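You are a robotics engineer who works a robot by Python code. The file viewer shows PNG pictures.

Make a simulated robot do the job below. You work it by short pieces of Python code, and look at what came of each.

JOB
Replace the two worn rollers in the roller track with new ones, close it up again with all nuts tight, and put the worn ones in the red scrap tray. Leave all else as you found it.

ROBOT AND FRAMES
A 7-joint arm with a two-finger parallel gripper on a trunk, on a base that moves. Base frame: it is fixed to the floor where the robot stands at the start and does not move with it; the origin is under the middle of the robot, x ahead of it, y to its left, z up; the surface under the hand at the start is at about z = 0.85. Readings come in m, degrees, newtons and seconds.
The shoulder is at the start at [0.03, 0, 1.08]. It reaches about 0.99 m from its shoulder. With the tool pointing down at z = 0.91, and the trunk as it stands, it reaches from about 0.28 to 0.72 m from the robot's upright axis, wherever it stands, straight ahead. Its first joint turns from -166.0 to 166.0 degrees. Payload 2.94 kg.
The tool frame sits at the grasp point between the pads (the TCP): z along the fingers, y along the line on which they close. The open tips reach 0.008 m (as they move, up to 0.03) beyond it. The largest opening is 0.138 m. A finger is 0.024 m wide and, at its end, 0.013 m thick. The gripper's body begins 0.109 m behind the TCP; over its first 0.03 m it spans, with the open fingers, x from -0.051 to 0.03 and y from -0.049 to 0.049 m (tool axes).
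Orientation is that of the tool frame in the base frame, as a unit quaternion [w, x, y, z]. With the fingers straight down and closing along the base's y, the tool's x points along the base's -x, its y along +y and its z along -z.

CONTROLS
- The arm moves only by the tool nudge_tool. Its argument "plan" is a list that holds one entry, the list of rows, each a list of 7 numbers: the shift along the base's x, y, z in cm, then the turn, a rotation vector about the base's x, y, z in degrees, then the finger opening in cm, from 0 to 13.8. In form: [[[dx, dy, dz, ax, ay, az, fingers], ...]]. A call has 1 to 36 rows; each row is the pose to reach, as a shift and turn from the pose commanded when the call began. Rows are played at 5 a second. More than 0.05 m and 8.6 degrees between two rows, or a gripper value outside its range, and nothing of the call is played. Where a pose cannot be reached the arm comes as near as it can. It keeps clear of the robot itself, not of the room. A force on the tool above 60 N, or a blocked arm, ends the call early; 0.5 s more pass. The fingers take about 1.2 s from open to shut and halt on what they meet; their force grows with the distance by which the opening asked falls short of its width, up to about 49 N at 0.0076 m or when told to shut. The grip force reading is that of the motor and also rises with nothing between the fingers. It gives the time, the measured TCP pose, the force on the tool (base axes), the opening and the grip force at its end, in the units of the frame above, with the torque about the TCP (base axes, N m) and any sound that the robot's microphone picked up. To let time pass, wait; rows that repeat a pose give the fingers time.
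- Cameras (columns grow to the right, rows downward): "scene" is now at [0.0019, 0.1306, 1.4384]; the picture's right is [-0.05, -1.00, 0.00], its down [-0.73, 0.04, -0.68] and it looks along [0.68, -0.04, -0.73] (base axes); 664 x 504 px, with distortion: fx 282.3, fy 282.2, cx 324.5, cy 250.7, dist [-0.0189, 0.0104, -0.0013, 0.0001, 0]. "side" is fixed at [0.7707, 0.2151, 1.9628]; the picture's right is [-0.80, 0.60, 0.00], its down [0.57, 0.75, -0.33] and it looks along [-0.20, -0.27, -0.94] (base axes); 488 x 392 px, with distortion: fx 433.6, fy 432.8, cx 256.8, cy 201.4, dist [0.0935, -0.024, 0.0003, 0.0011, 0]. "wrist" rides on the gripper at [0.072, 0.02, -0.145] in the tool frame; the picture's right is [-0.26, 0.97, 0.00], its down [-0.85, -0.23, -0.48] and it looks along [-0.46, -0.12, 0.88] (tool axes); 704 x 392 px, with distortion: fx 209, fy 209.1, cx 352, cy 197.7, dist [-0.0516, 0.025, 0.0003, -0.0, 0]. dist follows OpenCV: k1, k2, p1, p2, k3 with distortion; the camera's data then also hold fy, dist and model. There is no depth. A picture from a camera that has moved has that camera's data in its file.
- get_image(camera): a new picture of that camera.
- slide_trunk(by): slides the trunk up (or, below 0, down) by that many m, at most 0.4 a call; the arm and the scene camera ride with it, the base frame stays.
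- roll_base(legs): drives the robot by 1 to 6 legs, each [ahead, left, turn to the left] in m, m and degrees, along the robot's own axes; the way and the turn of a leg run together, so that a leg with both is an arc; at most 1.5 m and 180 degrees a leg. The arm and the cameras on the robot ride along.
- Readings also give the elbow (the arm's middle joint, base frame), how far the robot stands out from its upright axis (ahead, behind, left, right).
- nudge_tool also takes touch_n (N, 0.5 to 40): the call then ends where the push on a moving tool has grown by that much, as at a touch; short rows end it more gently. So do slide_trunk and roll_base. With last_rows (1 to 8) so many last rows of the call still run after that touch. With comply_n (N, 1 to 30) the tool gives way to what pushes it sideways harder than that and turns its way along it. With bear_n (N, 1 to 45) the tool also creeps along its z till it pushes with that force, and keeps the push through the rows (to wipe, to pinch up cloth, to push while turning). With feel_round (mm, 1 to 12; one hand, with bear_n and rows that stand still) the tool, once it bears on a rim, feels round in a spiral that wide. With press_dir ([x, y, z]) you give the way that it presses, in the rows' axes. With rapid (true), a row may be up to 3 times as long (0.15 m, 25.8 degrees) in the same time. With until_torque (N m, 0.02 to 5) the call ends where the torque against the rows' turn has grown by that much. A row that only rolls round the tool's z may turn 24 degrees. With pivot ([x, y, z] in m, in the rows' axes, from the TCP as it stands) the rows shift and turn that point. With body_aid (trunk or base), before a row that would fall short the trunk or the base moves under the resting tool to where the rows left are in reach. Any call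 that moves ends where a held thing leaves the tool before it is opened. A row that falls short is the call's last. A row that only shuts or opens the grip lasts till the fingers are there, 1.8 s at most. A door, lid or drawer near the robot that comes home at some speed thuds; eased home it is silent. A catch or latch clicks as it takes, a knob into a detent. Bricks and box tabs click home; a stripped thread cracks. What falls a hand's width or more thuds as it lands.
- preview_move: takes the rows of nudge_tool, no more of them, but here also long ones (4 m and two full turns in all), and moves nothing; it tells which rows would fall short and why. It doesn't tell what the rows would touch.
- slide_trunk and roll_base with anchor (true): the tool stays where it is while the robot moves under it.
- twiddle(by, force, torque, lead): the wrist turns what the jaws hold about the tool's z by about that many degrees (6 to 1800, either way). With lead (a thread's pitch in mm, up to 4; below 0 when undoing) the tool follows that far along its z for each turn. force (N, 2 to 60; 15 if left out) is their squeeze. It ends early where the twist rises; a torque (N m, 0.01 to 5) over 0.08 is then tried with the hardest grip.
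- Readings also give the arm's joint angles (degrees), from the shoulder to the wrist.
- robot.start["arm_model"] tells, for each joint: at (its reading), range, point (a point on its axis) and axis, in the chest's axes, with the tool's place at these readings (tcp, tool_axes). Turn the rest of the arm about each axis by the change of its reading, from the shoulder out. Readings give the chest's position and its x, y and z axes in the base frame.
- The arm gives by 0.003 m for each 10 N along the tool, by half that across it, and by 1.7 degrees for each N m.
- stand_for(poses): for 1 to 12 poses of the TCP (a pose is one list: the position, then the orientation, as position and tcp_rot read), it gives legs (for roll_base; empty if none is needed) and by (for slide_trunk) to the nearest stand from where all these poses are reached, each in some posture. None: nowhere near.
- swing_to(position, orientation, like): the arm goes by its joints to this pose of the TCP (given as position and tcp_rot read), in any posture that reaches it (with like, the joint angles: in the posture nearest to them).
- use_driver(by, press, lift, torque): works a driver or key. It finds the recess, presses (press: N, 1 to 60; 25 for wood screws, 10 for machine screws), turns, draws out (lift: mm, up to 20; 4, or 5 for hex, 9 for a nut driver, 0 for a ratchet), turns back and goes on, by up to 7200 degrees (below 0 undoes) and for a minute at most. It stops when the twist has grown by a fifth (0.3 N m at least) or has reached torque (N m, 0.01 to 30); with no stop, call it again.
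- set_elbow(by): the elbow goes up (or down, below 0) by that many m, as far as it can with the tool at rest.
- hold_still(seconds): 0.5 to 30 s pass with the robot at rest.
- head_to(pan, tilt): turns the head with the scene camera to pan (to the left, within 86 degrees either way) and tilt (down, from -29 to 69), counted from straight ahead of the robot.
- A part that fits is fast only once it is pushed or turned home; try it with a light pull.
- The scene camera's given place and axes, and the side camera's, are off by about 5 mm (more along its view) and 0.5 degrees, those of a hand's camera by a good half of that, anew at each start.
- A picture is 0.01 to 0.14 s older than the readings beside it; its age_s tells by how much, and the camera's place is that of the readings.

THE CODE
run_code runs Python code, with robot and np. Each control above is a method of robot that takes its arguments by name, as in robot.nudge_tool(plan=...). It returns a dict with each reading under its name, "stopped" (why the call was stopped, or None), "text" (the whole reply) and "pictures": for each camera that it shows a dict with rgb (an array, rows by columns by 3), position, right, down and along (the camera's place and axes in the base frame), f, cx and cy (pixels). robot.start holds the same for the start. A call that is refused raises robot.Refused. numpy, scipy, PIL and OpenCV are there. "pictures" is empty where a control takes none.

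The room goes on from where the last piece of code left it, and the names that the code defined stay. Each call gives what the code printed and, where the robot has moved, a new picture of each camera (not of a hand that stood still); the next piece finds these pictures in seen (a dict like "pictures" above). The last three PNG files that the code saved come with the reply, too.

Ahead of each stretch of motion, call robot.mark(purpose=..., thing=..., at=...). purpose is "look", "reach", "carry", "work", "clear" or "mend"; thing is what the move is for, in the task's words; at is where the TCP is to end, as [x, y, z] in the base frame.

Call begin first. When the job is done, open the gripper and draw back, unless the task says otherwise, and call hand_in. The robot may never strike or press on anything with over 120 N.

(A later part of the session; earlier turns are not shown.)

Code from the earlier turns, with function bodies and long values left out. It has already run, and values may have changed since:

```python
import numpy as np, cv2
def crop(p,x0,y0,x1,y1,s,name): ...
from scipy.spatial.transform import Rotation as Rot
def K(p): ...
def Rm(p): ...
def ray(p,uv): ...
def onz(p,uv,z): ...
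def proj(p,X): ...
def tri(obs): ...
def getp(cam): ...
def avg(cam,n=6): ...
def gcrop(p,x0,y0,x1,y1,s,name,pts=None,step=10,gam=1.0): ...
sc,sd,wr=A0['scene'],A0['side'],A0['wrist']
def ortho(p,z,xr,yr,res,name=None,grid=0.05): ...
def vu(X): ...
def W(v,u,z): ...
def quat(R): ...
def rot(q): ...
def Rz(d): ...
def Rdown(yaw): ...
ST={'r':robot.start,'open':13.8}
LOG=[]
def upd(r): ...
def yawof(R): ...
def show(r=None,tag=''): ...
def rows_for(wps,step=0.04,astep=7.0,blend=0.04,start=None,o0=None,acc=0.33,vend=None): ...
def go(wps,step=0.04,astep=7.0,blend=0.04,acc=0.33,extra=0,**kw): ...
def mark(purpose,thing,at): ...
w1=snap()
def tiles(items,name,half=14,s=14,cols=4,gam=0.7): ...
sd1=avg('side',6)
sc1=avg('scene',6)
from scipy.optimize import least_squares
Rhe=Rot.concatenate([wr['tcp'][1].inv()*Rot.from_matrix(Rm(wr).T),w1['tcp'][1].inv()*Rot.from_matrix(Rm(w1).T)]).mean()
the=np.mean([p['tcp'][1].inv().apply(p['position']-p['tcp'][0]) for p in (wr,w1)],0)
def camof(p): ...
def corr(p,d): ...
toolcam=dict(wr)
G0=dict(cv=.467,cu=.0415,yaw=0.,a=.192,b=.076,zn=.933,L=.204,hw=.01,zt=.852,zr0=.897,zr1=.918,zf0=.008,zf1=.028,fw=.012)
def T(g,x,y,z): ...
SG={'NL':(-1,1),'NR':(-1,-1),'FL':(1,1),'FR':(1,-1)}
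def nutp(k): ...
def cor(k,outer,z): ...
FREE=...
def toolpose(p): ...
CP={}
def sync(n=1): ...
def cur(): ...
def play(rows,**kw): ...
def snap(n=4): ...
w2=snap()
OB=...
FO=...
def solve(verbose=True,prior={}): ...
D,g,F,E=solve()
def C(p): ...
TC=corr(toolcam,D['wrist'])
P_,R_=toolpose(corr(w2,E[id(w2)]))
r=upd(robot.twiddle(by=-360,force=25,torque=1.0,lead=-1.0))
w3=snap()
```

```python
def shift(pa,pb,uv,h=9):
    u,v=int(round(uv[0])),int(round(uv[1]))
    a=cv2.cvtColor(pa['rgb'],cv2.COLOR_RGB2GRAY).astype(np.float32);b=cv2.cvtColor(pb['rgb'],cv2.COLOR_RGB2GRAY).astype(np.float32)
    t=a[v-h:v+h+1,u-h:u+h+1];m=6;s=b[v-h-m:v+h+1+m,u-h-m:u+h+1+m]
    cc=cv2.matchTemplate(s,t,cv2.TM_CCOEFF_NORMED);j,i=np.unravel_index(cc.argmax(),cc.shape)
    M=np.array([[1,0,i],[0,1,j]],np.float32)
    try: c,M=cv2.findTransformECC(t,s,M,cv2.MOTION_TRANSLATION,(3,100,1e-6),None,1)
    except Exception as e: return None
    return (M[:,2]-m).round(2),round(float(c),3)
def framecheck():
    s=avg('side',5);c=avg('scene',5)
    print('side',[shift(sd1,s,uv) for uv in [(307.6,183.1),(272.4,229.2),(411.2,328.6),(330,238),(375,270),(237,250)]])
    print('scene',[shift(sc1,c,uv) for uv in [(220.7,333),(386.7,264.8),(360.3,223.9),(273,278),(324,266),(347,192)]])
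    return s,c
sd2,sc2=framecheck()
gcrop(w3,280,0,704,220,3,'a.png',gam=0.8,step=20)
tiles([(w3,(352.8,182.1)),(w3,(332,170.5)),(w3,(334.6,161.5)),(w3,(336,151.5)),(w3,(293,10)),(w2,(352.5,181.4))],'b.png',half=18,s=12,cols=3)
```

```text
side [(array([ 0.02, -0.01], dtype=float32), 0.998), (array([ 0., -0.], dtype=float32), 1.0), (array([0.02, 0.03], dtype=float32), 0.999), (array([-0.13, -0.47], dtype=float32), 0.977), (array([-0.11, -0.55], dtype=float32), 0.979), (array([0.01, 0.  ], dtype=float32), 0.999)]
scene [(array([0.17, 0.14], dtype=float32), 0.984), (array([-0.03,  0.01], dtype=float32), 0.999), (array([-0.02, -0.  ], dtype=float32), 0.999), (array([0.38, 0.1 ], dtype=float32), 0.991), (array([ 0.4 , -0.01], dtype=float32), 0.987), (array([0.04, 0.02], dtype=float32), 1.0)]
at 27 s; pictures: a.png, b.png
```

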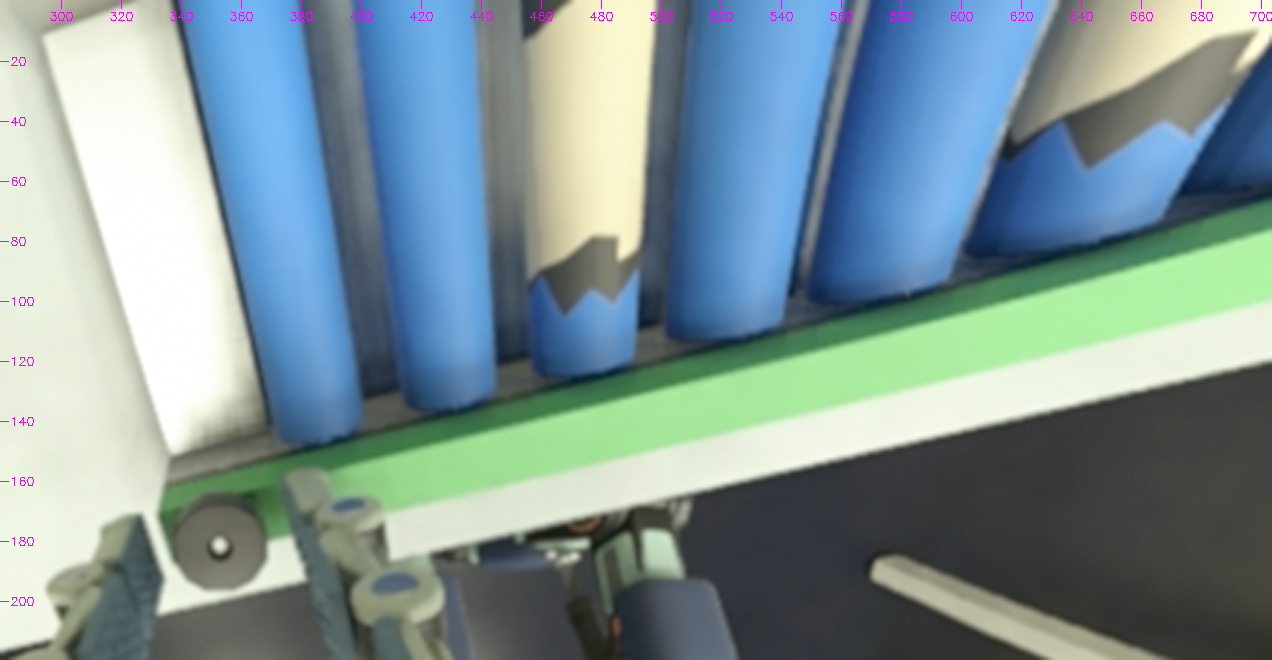

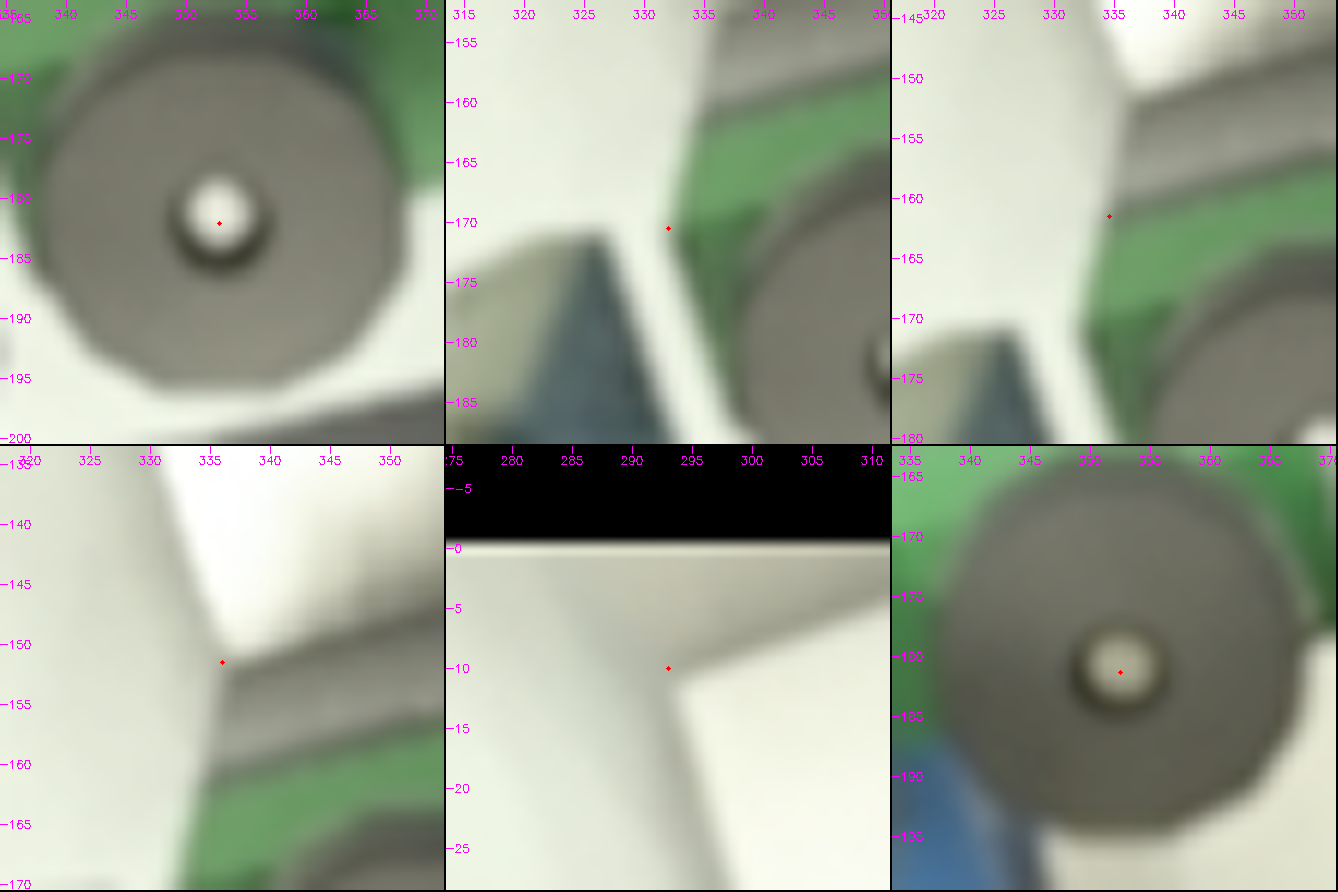

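```python
G0['zs']=0.931
def studp(k): return lambda g:T(g,SG[k][0]*g['b'],SG[k][1]*g['a'],g['zs'])
for p,uv in [(wr,(418.1,86.1)),(w1,(353.8,165.1)),(w2,(352.5,180.7)),(w3,(352.7,181.2)),(sd1,(443.8,274.7))]: OB.append(('sNL',studp('NL'),p,uv,0.3))
OB+=[('sNR',studp('NR'),wr,(205.5,220.5),.3),('sNR',studp('NR'),sd,(307.6,183.5),.3),('sFL',studp('FL'),w1,(382,264.6),.3),('sFL',studp('FL'),sd,(410.9,328.6),.3),('NLzr1',cor('NL',-1,'zr1'),w3,(332,170.5),.5),('NLzr0',cor('NL',-1,'zr0'),w3,(334.5,162),.5)]
D,g,F,E=solve()
TC=corr(toolcam,D['wrist'])
for p in (w2,w3):
    P_,R_=toolpose(corr(p,E[id(p)]));print('stud in tool',(R_.inv().apply(studp('NL')(g)-P_)*1e3).round(2),vu(P_))
for k in SG: print(k,vu(nutp(k)(g)).round(4))
```

```text
wrist [-0.5  2.  -0. ] [-0.24 -0.03  0.06]
scene [-0.8  0.4  4.1] [-0.04 -0.18  0.15]
side [1.7 0.9 6.6] [-0.11  0.13  0.08]
sig wrist [0.4 0.5 0.6] [0.13 0.12 0.12]
cv 0.4674 +- 0.0007; cu 0.0443 +- 0.0009; yaw -0.0016 +- 0.0025; a 0.1908 +- 0.0008; b 0.0752 +- 0.0004; zn 0.9347 +- 0.0011; L 0.208 +- 0.0009; hw 0.0084 +- 0.0003; zt 0.8497 +- 0.0023; zr0 0.8952 +- 0.0014; zr1 0.919 +- 0.0014; zf0 0.008 +- 0.0004; zf1 0.029 +- 0.0006; fw 0.0117 +- 0.0002; zs 0.9336 +- 0.0011; 
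rms 0.5952826463505082
  pose err [ 0.4 -0.1 -0.7] [-0.01  0.03  0.03]
  pose err [-0.9 -0.2 -0.4] [-0.02 -0.11 -0.08]
  pose err [-0.  -0.   0.6] [0.04 0.01 0.04]
  pose err [-0.3 -0.4 -0.1] [ 0.05 -0.04 -0.01]
[('NL', 'sc', (0.3, -0.1)), ('NL', 'si', (-0.2, -0.1)), ('NL', 'wr', (0.1, -0.0)), ('NL', 'wr', (-0.1, -0.2)), ('NR', 'sc', (-0.0, -0.0)), ('NR', 'si', (0.0, 0.2)), ('NR', 'wr', (-0.1, 0.1)), ('NR', 'wr', (0.0, 0.1)), ('FL', 'sc', (-0.1, -0.1)), ('FL', 'si', (-0.1, -0.0)), ('FL', 'wr', (0.0, 0.2)), ('FR', 'sc', (-0.0, -0.1)), ('FR', 'si', (0.1, -0.3)), ('FR', 'wr', (0.1, 0.1)), ('FR', 'wr', (0.3, -0.2)), ('NLzt', 'sc', (-0.2, 0.1)), ('NLzt', 'wr', (-0.1, 0.1)), ('NRzt', 'sc', (-0.5, 0.3)), ('NLzr0', 'sc', (0.0, -0.0)), ('NLzr0', 'wr', (-0.5, 0.2)), ('NLzr1', 'wr', (-0.0, -0.1)), ('FLzr0', 'sc', (-0.4, 0.8)), ('FLzr0', 'wr', (0.3, -0.2)), ('FLzr1', 'wr', (-0.3, -0.4)), ('FRzr0', 'sc', (0.3, 0.1)), ('FRzr0', 'wr', (-2.4, 1.6)), ('NRzr0', 'sc', (0.3, 0.0)), ('NL', 'wr', (0.1, -0.2)), ('FR', 'wr', (-0.1, 0.1)), ('NLzt', 'wr', (-0.4, 0.5)), ('NLzr0', 'wr', (-0.2, 0.6)), ('NLzr1', 'wr', (0.1, 0.5)), ('FLzr0', 'wr', (-0.1, -0.7)), ('FRzr0', 'wr', (0.8, -1.1)), ('sNL', 'wr', (0.1, -0.0)), ('sNL', 'wr', (0.1, -0.3)), ('sNL', 'wr', (0.0, 0.0)), ('sNL', 'wr', (0.1, -0.1)), ('sNL', 'si', (0.1, 0.2)), ('sNR', 'wr', (0.1, -0.1)), ('sNR', 'si', (-0.0, -0.1)), ('sFL', 'wr', (-0.1, 0.3)), ('sFL', 'si', (0.1, 0.0)), ('NLzr1', 'wr', (-0.0, 0.2)), ('NLzr0', 'wr', (-0.4, -0.0))]
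[(0.1, 0.2), (0.1, -0.4), (0.0, -0.2), (0.1, 0.5), (0.1, -0.1), (0.5, 0.1), (-0.3, 0.4), (0.2, -0.1), (-0.4, 0.2)]
stud in tool [ 0.67 -0.18 18.  ] [0.39321014 0.23534892 0.95155554]
stud in tool [ 0.67  0.02 17.1 ] [0.39186379 0.23517045 0.95065599]
NL [0.3925 0.2352 0.9347]
NR [ 0.3919 -0.1464  0.9347]
FL [0.5429 0.235  0.9347]
FR [ 0.5423 -0.1466  0.9347]
at 27 s; pictures: none, as the robot has not moved
```

```python
r=upd(robot.twiddle(by=-1800,force=15,torque=1.0,lead=-1.0));print(r['text']);show(r)
w4=snap()
gcrop(w4,290,110,420,240,9,'a.png',gam=0.8)
```

```text
t: 93.2
position: [0.3115, 0.334, 0.9524]
tcp_rot: [0.007, 0.782, 0.623, 0.0]
ft_force: [-0.9, 0.3, -0.5]
mean force: [-0.1, -0.19, -0.13]
moment: [-0.02, 0.03, 0.01]
width: 0.0411
gripper_force: 0.0
joint angles: [5.3, 39.8, 75.1, 110.4, -43.6, 65.6, -169.8]
elbow: [0.266, 0.0129, 1.3472]
trunk travel left (down, up): [-0.3, 0.154]
robot x, y, heading: [-0.0028, -0.0008, -0.2]
stands out: [0.367, 0.283, 0.427, 0.283]
chest position: [-0.001, 0.0006, 1.0798]
chest axes: [[1.0, 0.0, 0.0], [0.0, 1.0, 0.0], [0.0, 0.0, 1.0]]
head pan, tilt: [-3.1, 47.0]
fingers rolled: -960.0
strokes: 6
 t=93.2 vu [0.3915 0.2352 0.9524] yaw -102.92 lean(v,u) deg [ 0.31 -0.74] F [-0.8  0.5 -0.5] M [-0.01  0.03  0.01] w 0.0411 gf 0.0 stop: None
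   cam-tool vu [0.3908 0.236  0.9552] yaw -102.92 lean [ 0.25 -0.67] reading-cam mm [ 0.7 -0.8 -2.8]
at 93 s; pictures: scene, wrist, side, a.png
```

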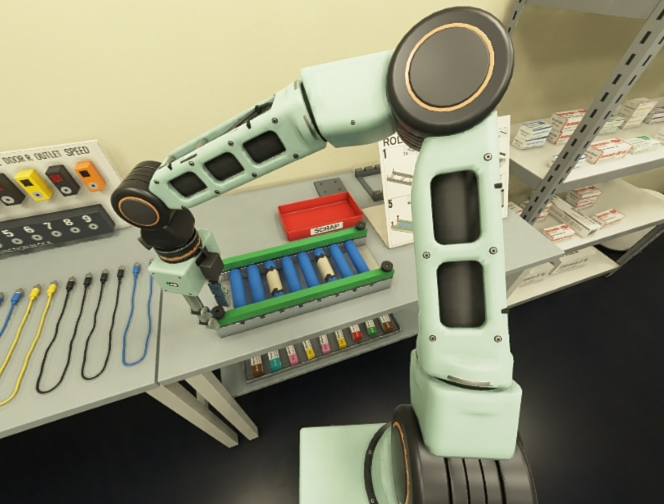

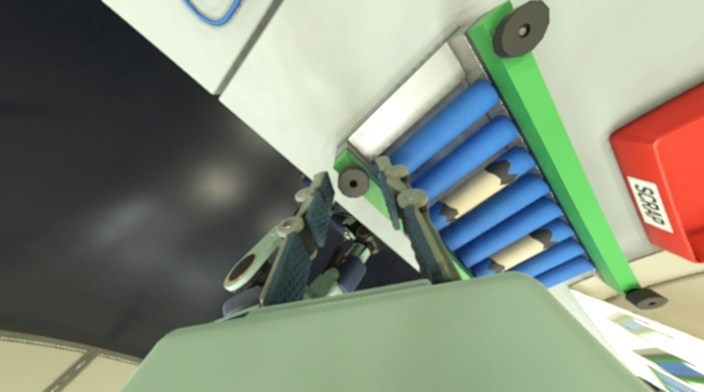

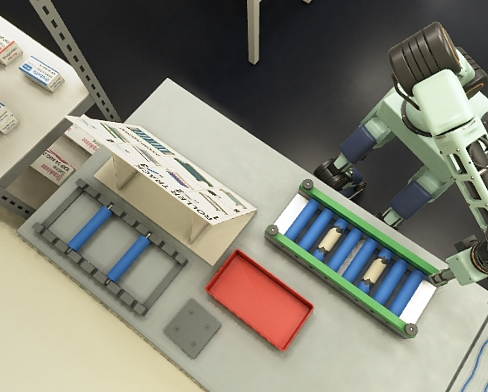

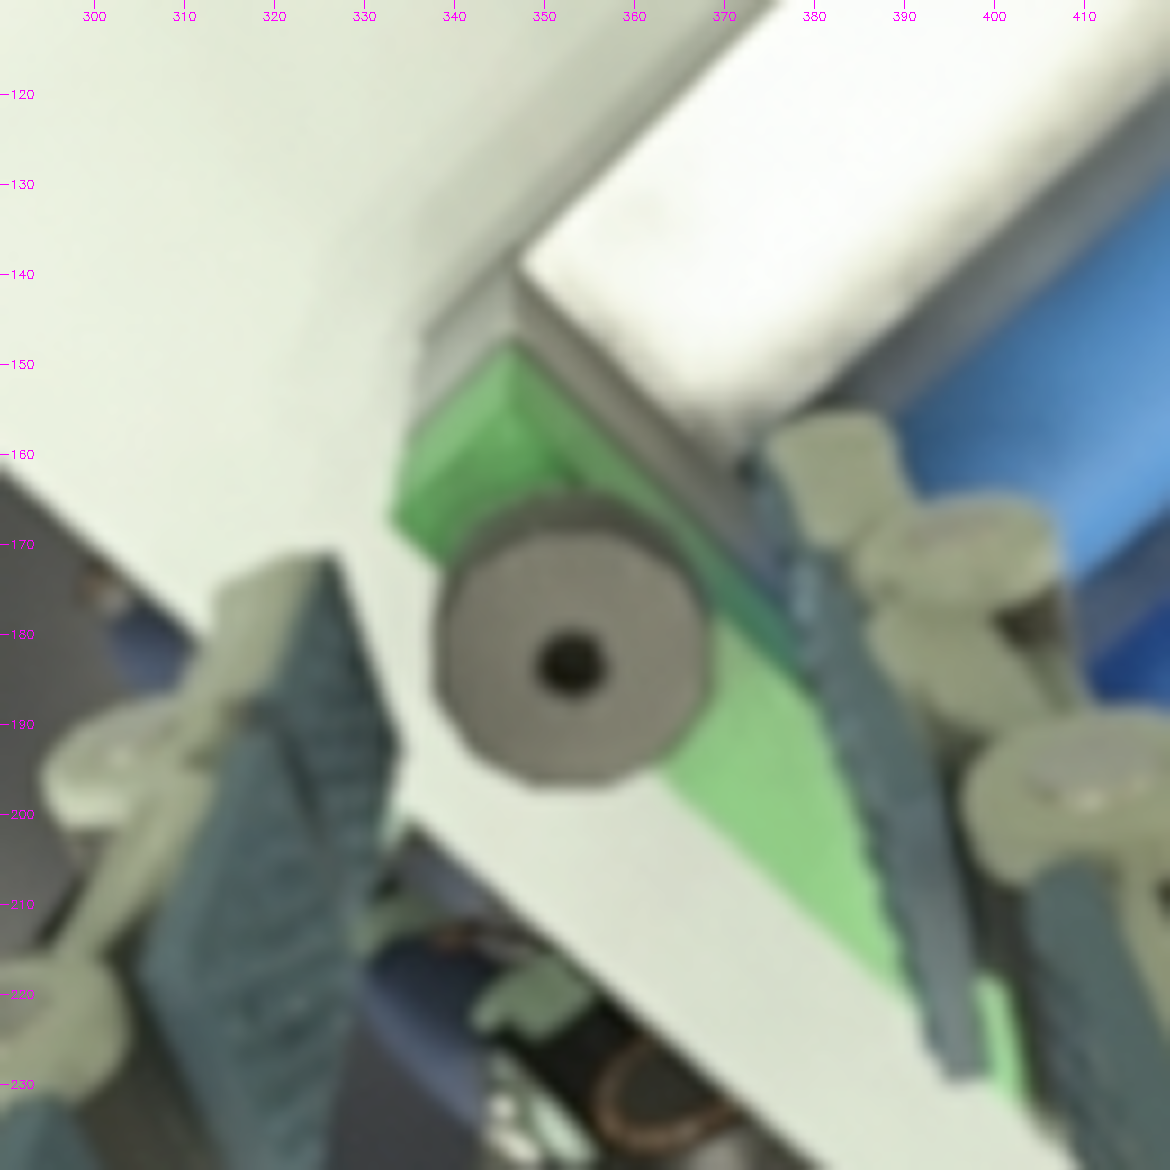

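```python
import time
t0=time.time()
def nutview(p,name='a.png'): gcrop(p,310,130,400,220,9,name,gam=0.8)
r=upd(robot.twiddle(by=-1800,force=15,lead=-1.0));print(r['text']);show(r)
w5=snap();nutview(w5);print(time.time()-t0)
```

```text
t: 108.9
position: [0.3122, 0.3355, 0.9593]
tcp_rot: [0.006, 0.782, 0.624, -0.002]
ft_force: [-0.3, -0.5, 0.0]
moment: [0.06, 0.01, 0.01]
width: 0.0277
gripper_force: 49.1
joint angles: [6.9, 43.2, 79.2, 109.8, -46.6, 69.0, -167.6]
elbow: [0.2824, 0.0032, 1.3389]
trunk travel left (down, up): [-0.3, 0.154]
robot x, y, heading: [-0.0028, -0.0008, -0.2]
stands out: [0.37, 0.283, 0.427, 0.283]
chest position: [-0.001, 0.0006, 1.0795]
chest axes: [[1.0, 0.0, 0.0], [0.0, 1.0, 0.0], [0.0, 0.0, 1.0]]
head pan, tilt: [-3.1, 47.0]
fingers rolled: -180.0
strokes: 2
stopped: it has come off its thread and is still held
 t=108.9 vu [0.3926 0.2364 0.9593] yaw -102.83 lean(v,u) deg [ 0.05 -0.72] F [-0.4 -0.4  0. ] M [ 0.06 -0.01  0.01] w 0.0277 gf 49.1 stop: it has come off its thread and is still held
   cam-tool vu [0.3947 0.2356 0.9587] yaw -102.66 lean [ 0.07 -0.51] reading-cam mm [-2.1  0.8  0.6]
11.006016969680786
at 109 s; pictures: scene, wrist, side, a.png
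```

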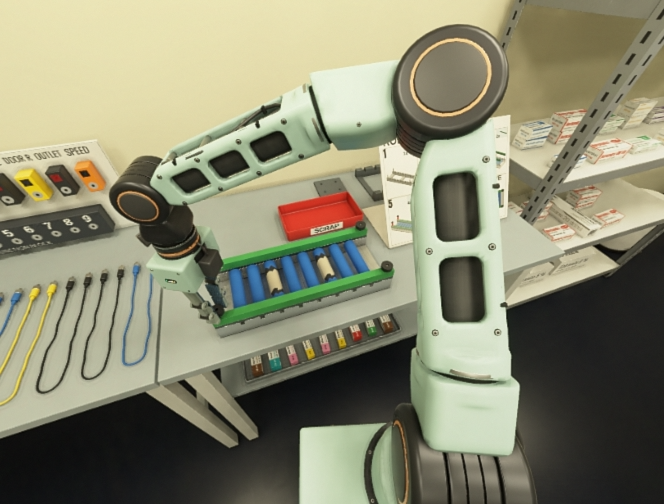

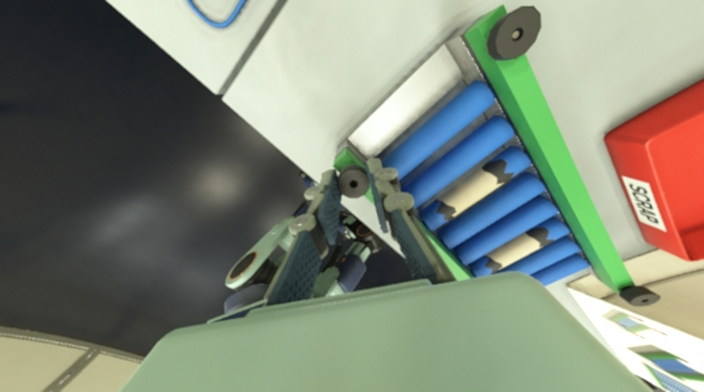

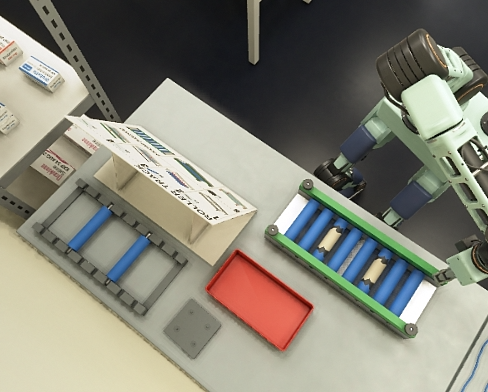

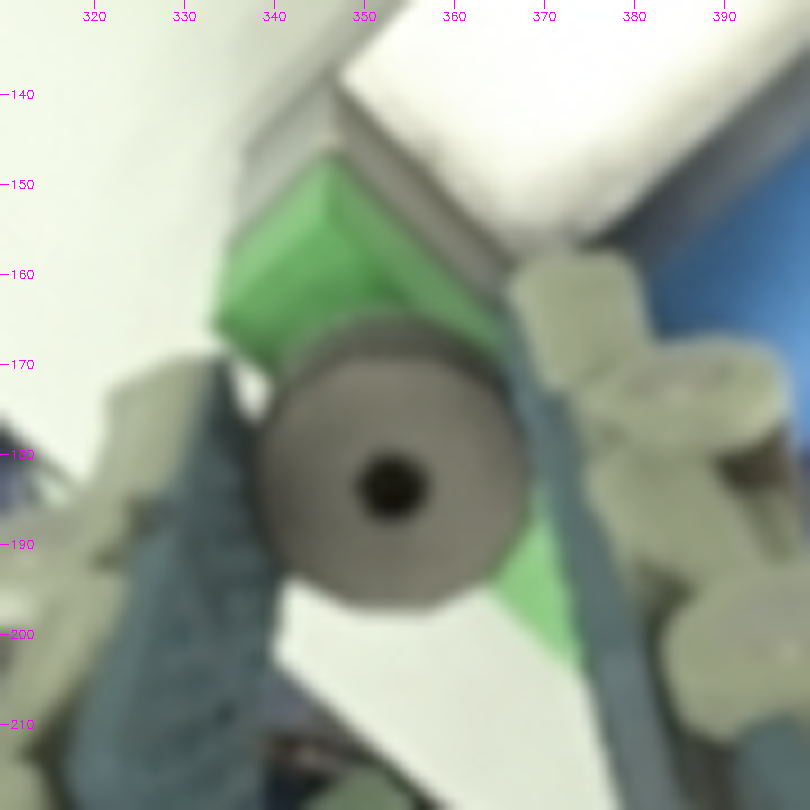

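```python
AM=robot.start['arm_model']
def fk(q,chest=None,full=False):
    Rr=Rot.identity();t=np.zeros(3);pts=[]
    for i in range(7):
        ax=np.array(AM['axis'][i]);ax=ax/np.linalg.norm(ax);pt=np.array(AM['point'][i])
        pts.append(Rr.apply(pt)+t)
        Ri=Rot.from_rotvec(ax*np.radians(q[i]-AM['at'][i]))
        t=t+Rr.apply(pt-Ri.apply(pt));Rr=Rr*Ri
    p=Rr.apply(AM['tcp'])+t;R=Rr*Rot.from_matrix(np.array(AM['tool_axes']).T)
    if chest is not None:
        Rc=Rot.from_matrix(np.array(chest['chest axes']).T);c=np.array(chest['chest position'])
        p=Rc.apply(p)+c;R=Rc*R;pts=[Rc.apply(x)+c for x in pts]
    return (p,R,pts) if full else (p,R)
for r,p in zip([robot.start]+LOG,[wr,w1,w2,w3,w4,w5]):
    a,Ra=fk(r['joint angles'],r);b,Rb=toolpose(p)
    print(vu(a).round(4),'rd-fk',(vu(np.array(r['position'])-a)*1e3).round(1),'cam-fk',(vu(b-a)*1e3).round(1),(rot(r['tcp_rot'])*Ra.inv()).as_rotvec(degrees=True).round(2),(Rb*Ra.inv()).as_rotvec(degrees=True).round(2))
```

```text
[0.4116 0.1298 1.0714] rd-fk [ 2.3 -1.4  0.5] cam-fk [ 1.6 -1.1  0.4] [ 0.02 -0.1  -0.11] [ 0.02 -0.08 -0.02]
[0.3896 0.2357 0.9963] rd-fk [1.4 0.4 0.1] cam-fk [2.2 0.3 0.2] [0.01 0.04 0.05] [ 0.01  0.02 -0.04]
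[0.3917 0.2361 0.9509] rd-fk [ 1.9 -0.4  0.9] cam-fk [ 1.4 -0.7  1.2] [ 0.05 -0.04  0.04] [-0.04 -0.05 -0.05]
[0.3904 0.2359 0.9515] rd-fk [ 0.5 -1.3  0.3] cam-fk [ 0.9 -1.  -0.6] [ 0.03 -0.06 -0.01] [ 0.12  0.   -0.08]
[0.3908 0.2363 0.9537] rd-fk [ 0.7 -1.1 -1.3] cam-fk [ 0.  -0.3  1.5] [-0.03 -0.01 -0.04] [ 0.02  0.07 -0.04]
[0.3916 0.2361 0.9588] rd-fk [1.  0.4 0.5] cam-fk [ 3.1 -0.4 -0.1] [-0.11  0.02  0.  ] [0.1  0.06 0.17]
at 109 s; pictures: none, as the robot has not moved
```

```python
OFF={'p':np.mean([(np.array(r['position'])+toolpose(p)[0])/2-fk(r['joint angles'],r)[0] for r,p in zip([robot.start]+LOG,[wr,w1,w2,w3,w4,w5])],0),'t':LOG[-1]['t']}
def setpose(p,P_,R_):
    p['position']=P_+R_.apply(the);p['right'],p['down'],p['along']=(R_*Rhe).as_matrix().T;p['tcp']=(P_,R_)
def sync(n=1,quiet=False):
    p=avg('wrist',n);r=ST['r'];a,Ra=fk(r['joint angles'],r);b,Rb=toolpose(p);p['raw']=(b,Rb);p['r']={k:v for k,v in r.items() if k!='pictures'}
    m=(np.array(r['position'])+b)/2
    if r['t']!=OFF['t']:
        OFF['p']=OFF['p']+0.25*(m-a-OFF['p']);OFF['t']=r['t'];new=True
    else: new=False
    P_=a+OFF['p'];R_=Rot.concatenate([Ra,Rb,rot(r['tcp_rot'])]).mean(weights=[2,1,1])
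    CP['p']=(P_,R_);setpose(p,P_,R_);p['w']=r['width']
    if new: print('   est vu',vu(P_).round(4),'yaw %.2f'%yawof(R_),'lean',np.degrees(vu(R_.apply([0,0,1]))[:2]).round(2),'off',(vu(OFF['p'])*1e3).round(1),'inst',(vu(m-a)*1e3).round(1),'q',r['joint angles'])
    return p
def play(rows,**kw):
    assert len(rows)<=36,len(rows)
    r=robot.nudge_tool(plan=[rows],**kw);ST['open']=rows[-1][6];upd(r);show(r);sync()
    for l in r['text'].split('\n'):
        if any(s in l for s in('sound','short','mean','felt','went')): print('   >',l)
    return r
sync();ST['open']=0.0
P_,R_=cur()
PARK={'NL':W(0.42,0.315,0)}
park=PARK['NL']
mark('carry','near left nut',park+[0,0,0.8825])
r=go([(P_+[0,0,0.012],R_),(P_+[0,0,0.032],R_)],step=0.015)
P_,R_=cur()
r=go([(park+[0,0,P_[2]],Rdown(180)),(park+[0,0,0.893],Rdown(106))],astep=8.3,blend=0.03)
w6=snap();nutview(w6)
```

```text
t=110.5 vu [0.3925 0.2366 0.991 ] yaw -102.83 lean(v,u) deg [ 0.05 -0.72] F [-0.5 -0.5 -0.3] M [0.02 0.04 0.01] w 0.0277 gf 48.8 stop: None
   est vu [0.3932 0.2366 0.9918] yaw -102.84 lean [ 0.11 -0.65] off [ 1.3 -0.8  0.2] inst [ 1.  -1.3 -0.2] q [8.8, 44.2, 84.9, 107.2, -46.5, 74.8, -167.2]
 t=115.2 vu [0.4187 0.3141 0.8929] yaw 106.10 lean(v,u) deg [0. 0.] F [-0.   0.2 -0.1] M [-0.01  0.03 -0.01] w 0.0277 gf 48.3 stop: None
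   est vu [0.4203 0.3144 0.8923] yaw 106.07 lean [ 0.08 -0.06] off [ 1.  -0.7  0.5] inst [-0.  -0.5  1.6] q [-26.5, 38.1, 39.9, 99.0, -29.5, 53.8, -27.8]
at 115 s; pictures: scene, wrist, side, a.png
```

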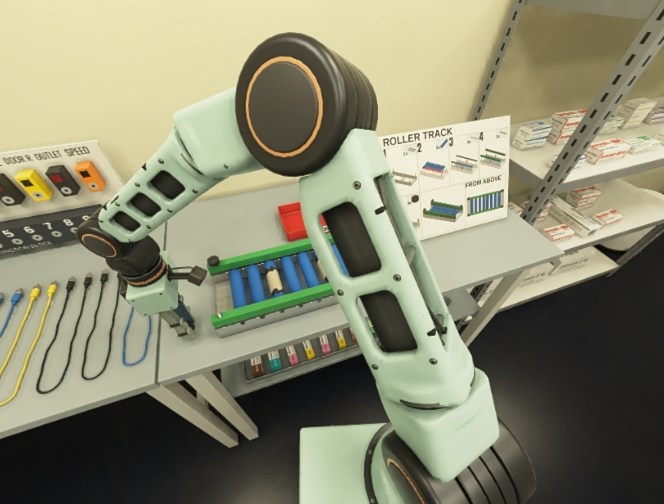

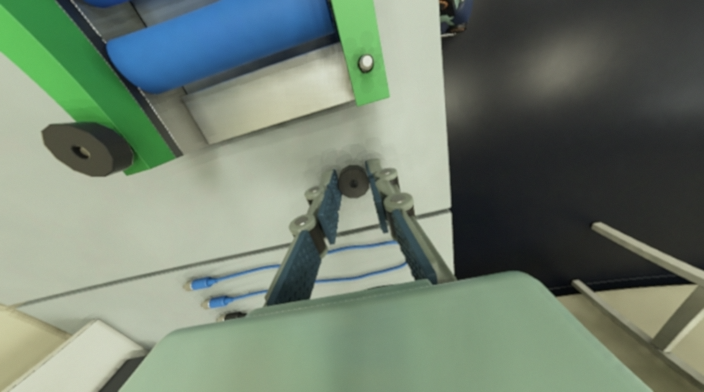

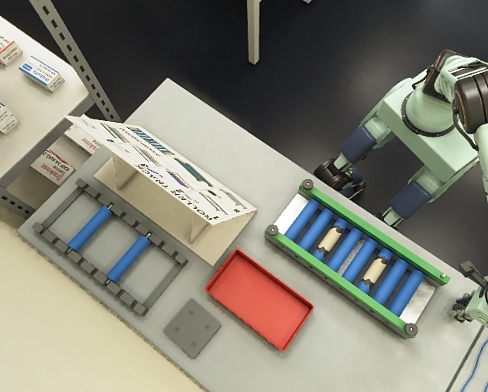

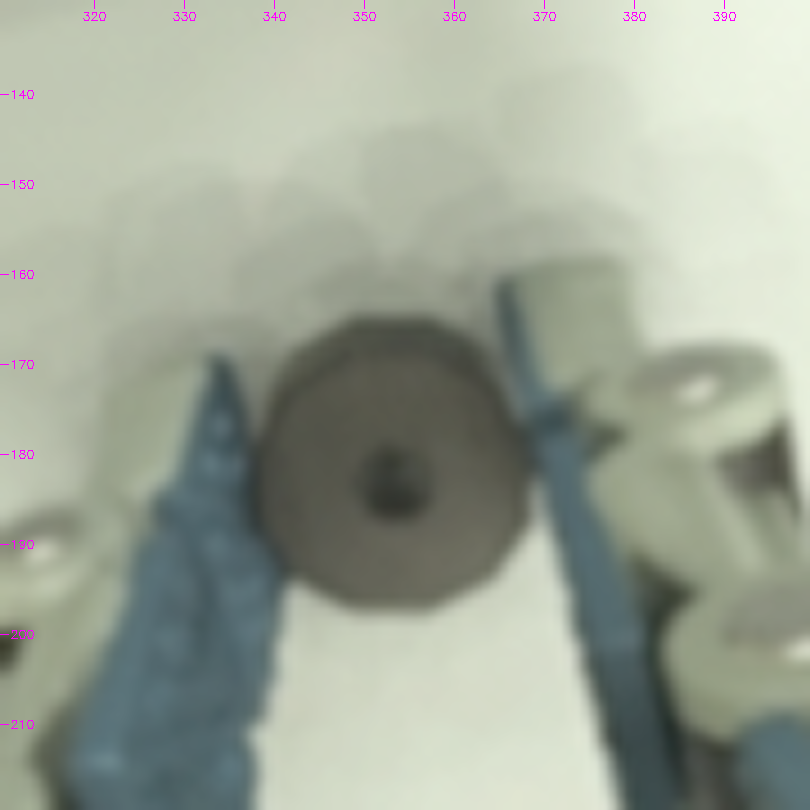

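```python
def lin(d,n,op=None,rv=(0,0,0)):
    op=ST['open'] if op is None else op
    return [[*(np.array(d)*100*(i+1)/n),*(np.array(rv)*(i+1)/n),op] for i in range(n)]
def down(dist,step=0.002,touch=3,**kw):
    return play([[float(x) for x in r] for r in lin([0,0,-dist],int(np.ceil(dist/step)))],touch_n=touch,**kw)
def grip(op,**kw): return play([[0,0,0,0,0,0,op]],**kw)
r=down(0.016);print(r['text'])
gcrop(w6,330,30,410,120,12,'a.png',gam=0.8)
```

```text
t=117.4 vu [0.4193 0.3141 0.8803] yaw 106.26 lean(v,u) deg [-0.02 -0.16] F [1.1 0.6 0.2] M [-0.03  0.01  0.04] w 0.0277 gf 48.9 stop: stopped in row 8: the force on the tool changed by as much as was asked; the commanded pose now lies on the row's line, as far along as the tool got
   est vu [0.4201 0.3142 0.8802] yaw 106.16 lean [ 0.04 -0.09] off [ 0.7 -0.6  0.8] inst [-0.3 -0.4  1.7] q [-27.0, 39.2, 39.1, 99.4, -30.3, 52.4, -27.3]
t: 117.4
position: [0.3165, 0.4175, 0.8803]
tcp_rot: [0.001, 0.8, -0.6, 0.001]
ft_force: [0.9, 0.9, 0.2]
moment: [-0.03, 0.0, 0.04]
width: 0.0277
gripper_force: 48.9
joint angles: [-27.0, 39.2, 39.1, 99.4, -30.3, 52.4, -27.3]
elbow: [0.2393, 0.1309, 1.3434]
joints allow a turn about the tool's z of: [270.0, -170.0]
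trunk travel left (down, up): [-0.301, 0.153]
robot x, y, heading: [-0.0028, -0.0008, -0.2]
stands out: [0.37, 0.283, 0.471, 0.283]
chest position: [0.0005, 0.0003, 1.0794]
chest axes: [[1.0, 0.0, 0.0], [0.0, 1.0, 0.0], [0.0, 0.0, 1.0]]
head pan, tilt: [-3.1, 47.0]
stopped in row 8: the force on the tool changed by as much as was asked; the commanded pose now lies on the row's line, as far along as the tool got
at 117 s; pictures: scene, wrist, side, a.png
```

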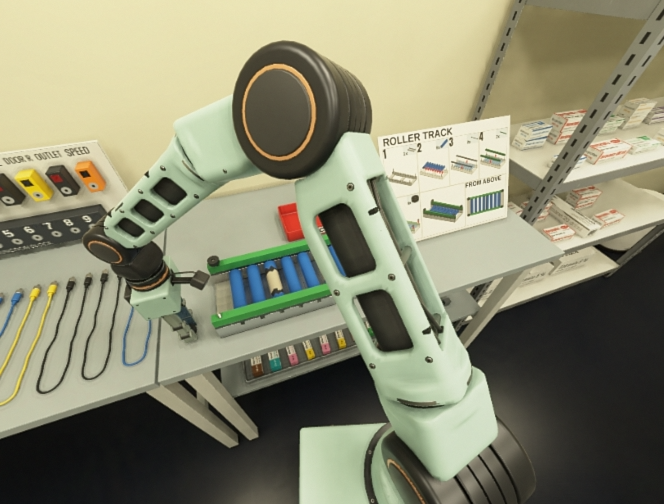

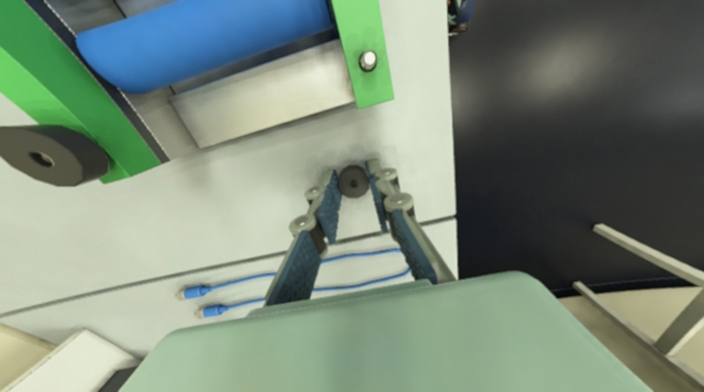

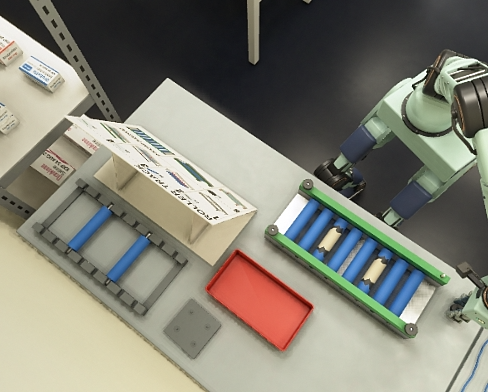

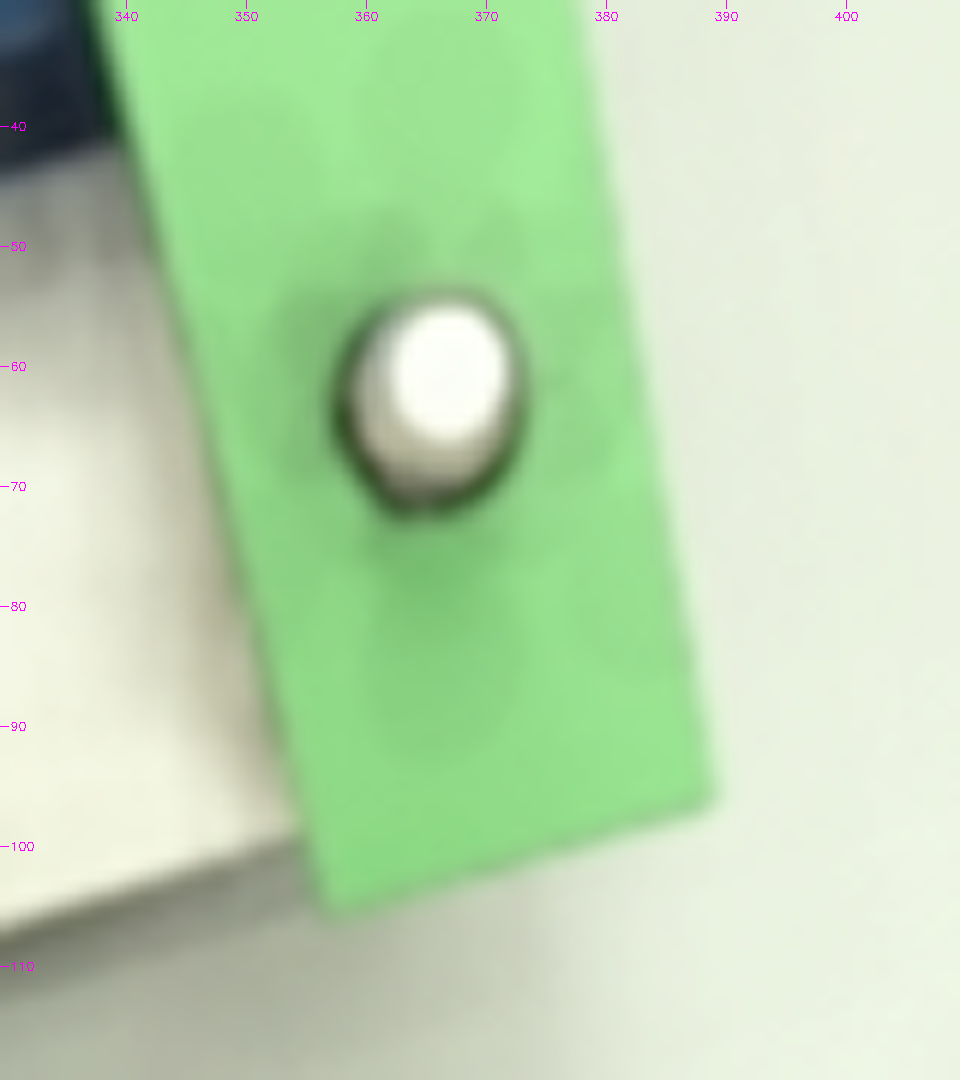

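```python
print([r['chest position'] for r in LOG])
PARK['NL']=cur();PW={'NL':snap()}
mark('clear','near left nut',cur()[0]+[0,0,0.1])
grip(4.1)
P_,R_=cur();n=nutp('FL')(g)
mark('reach','far left nut',np.r_[n[:2],0.9525])
r=go([(P_+[0,0,0.105],R_),(np.r_[n[:2],0.992],Rdown(62)),(np.r_[n[:2],0.9525],Rdown(62))],blend=[0.05,0.022])
w7=snap();nutview(w7)
def holecentre(p,guess=(352.6,181),h=7):
    u,v=int(round(guess[0])),int(round(guess[1]));return u,v
tiles([(w7,(352.6,181))],'b.png',half=18,s=20,cols=1)
```

```text
[[-0.0009, 0.0007, 1.0798], [-0.001, 0.0006, 1.0798], [-0.001, 0.0006, 1.0798], [-0.001, 0.0006, 1.0798], [-0.001, 0.0006, 1.0795], [-0.001, 0.0007, 1.0798], [0.0006, 0.0003, 1.0794], [0.0005, 0.0003, 1.0794]]
 t=117.9 vu [0.4193 0.314  0.8803] yaw 106.26 lean(v,u) deg [-0.02 -0.16] F [-0.2  0.2  0.2] M [-0.02  0.02 -0.02] w 0.0413 gf 0.1 stop: None
   est vu [0.4199 0.3142 0.8804] yaw 106.16 lean [ 0.04 -0.09] off [ 0.4 -0.6  1.1] inst [-0.4 -0.4  1.7] q [-27.0, 39.2, 39.1, 99.4, -30.3, 52.4, -27.3]
   > mean force: [0.1, 0.42, -0.09]
 t=121.0 vu [0.5408 0.235  0.9511] yaw 61.85 lean(v,u) deg [-0.11 -0.03] F [0.8 0.9 0.7] M [ 0.01 -0.01  0.  ] w 0.0413 gf 0.0 stop: None
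   est vu [0.5422 0.2347 0.9514] yaw 61.74 lean [-0.24 -0.02] off [ 0.3 -0.4  1.4] inst [-0.2 -0.1  2.3] q [-22.4, 39.4, 29.6, 80.5, -20.0, 65.6, -7.0]
at 121 s; pictures: scene, wrist, side, a.png, b.png
```

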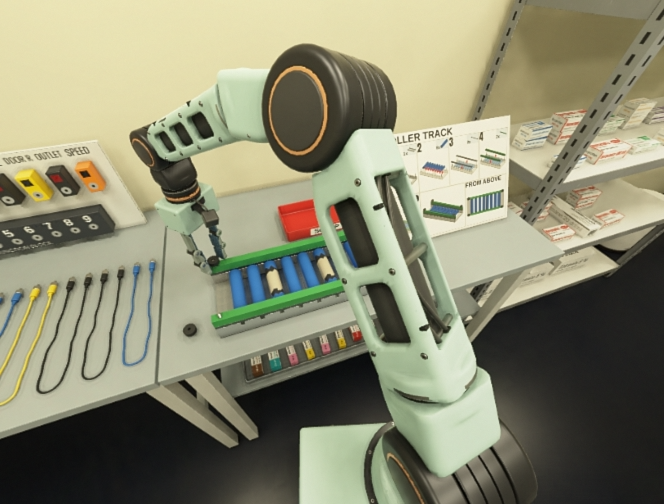

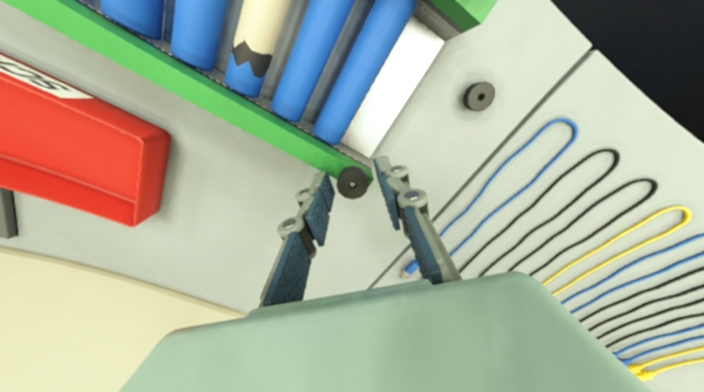

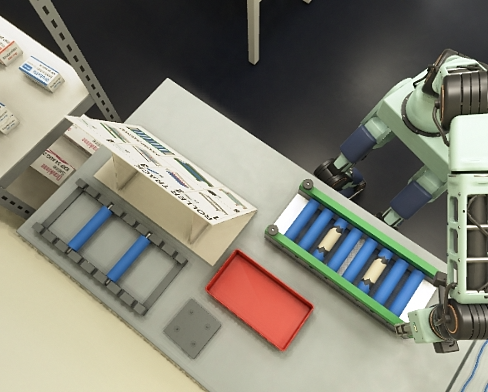

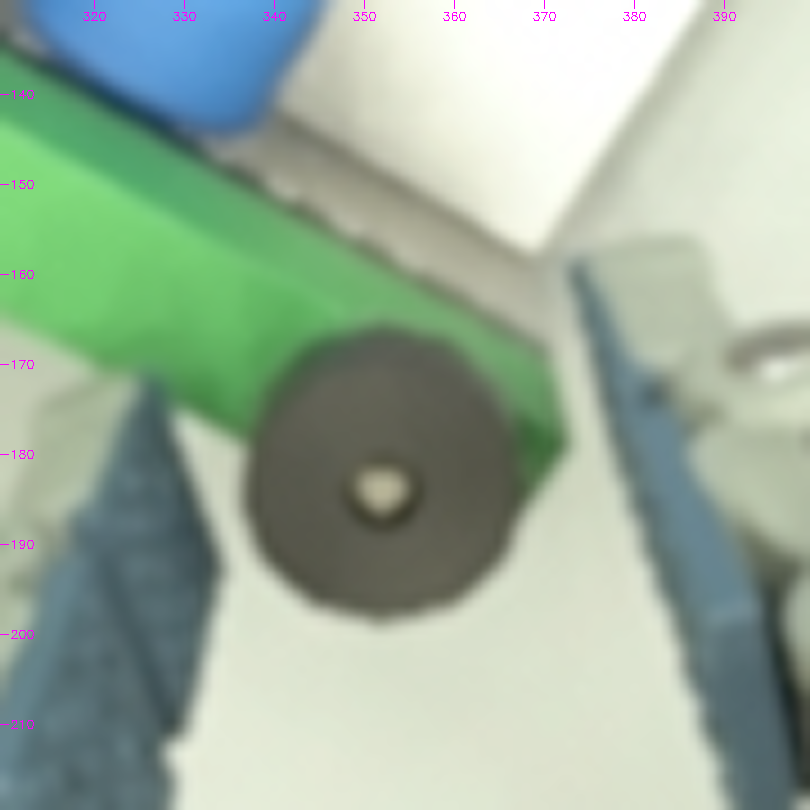

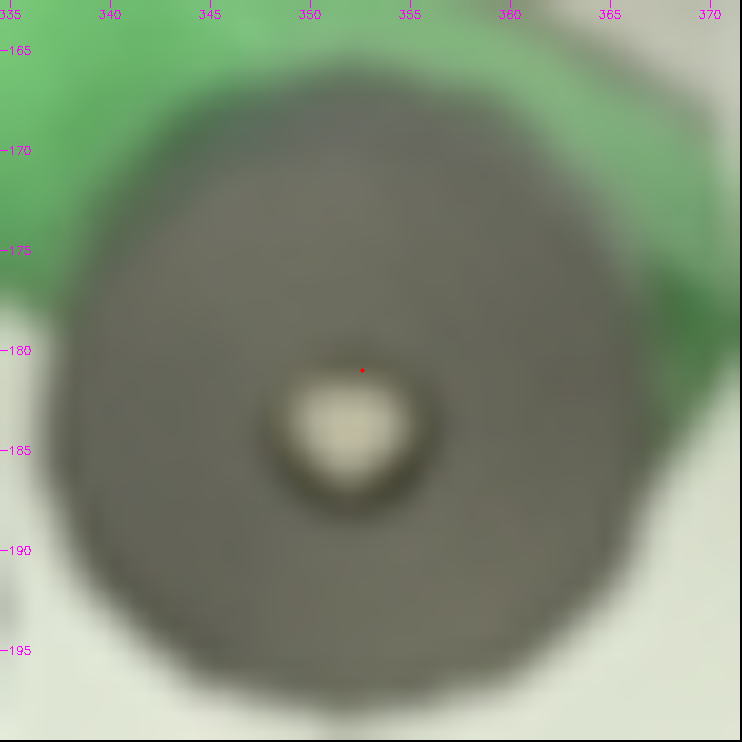

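```python
def intool(p,uv,z):
    X=onz(C(p),uv,z);P_,R_=p['tcp'];return X,R_.inv().apply(X-P_)
X,t_=intool(w7,(352.0,184.3),g['zn']);print(vu(X),t_*1e3)
STUD={'FL':X.copy()}
mark('work','far left nut',np.r_[X[:2],0.958])
r=go([(np.r_[X[:2],0.9515],Rdown(62),3.6)])
w8=snap();nutview(w8,'b.png')
def undo(maxcalls=3,lead=-1.25):
    for i in range(maxcalls):
        r=upd(robot.twiddle(by=-1800,force=20,torque=1.0,lead=lead));show(r);print('   ',r.get('fingers rolled'),r.get('strokes'));sync()
        if r['stopped']: break
    ST['open']=0.0 if r['gripper_force']>5 else r['width']*100
    return r
r=undo(1)
w9=snap();nutview(w9)
```

```text
[0.54437622 0.23509462 0.9346563 ] [-1.88453578 -1.35484387 16.69972549]
 t=121.6 vu [0.5442 0.2358 0.9515] yaw 62.36 lean(v,u) deg [ 0.31 -0.27] F [ 0.3  0.4 -0.5] M [0.02 0.04 0.  ] w 0.0364 gf 0.0 stop: None
   est vu [0.5443 0.2353 0.9516] yaw 62.30 lean [ 0.21 -0.22] off [ 0.3 -0.2  1.3] inst [0.6 0.5 1.2] q [-22.6, 39.4, 29.5, 80.4, -20.4, 65.4, -7.3]
 t=193.5 vu [0.5436 0.2352 0.9553] yaw -127.53 lean(v,u) deg [-0.8   0.55] F [ 0.1 -0.4 -0.5] M [ 0.02 -0.02  0.  ] w 0.0414 gf 0.0 stop: None
    -1070.0 7
   est vu [0.5445 0.2349 0.9563] yaw -127.59 lean [-0.78  0.53] off [ 0.2 -0.3  1.3] inst [-0.2 -0.6  1.3] q [-9.8, 47.0, 52.6, 79.3, -36.7, 72.0, -167.7]
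at 194 s; pictures: scene, wrist, side, b.png, a.png
```

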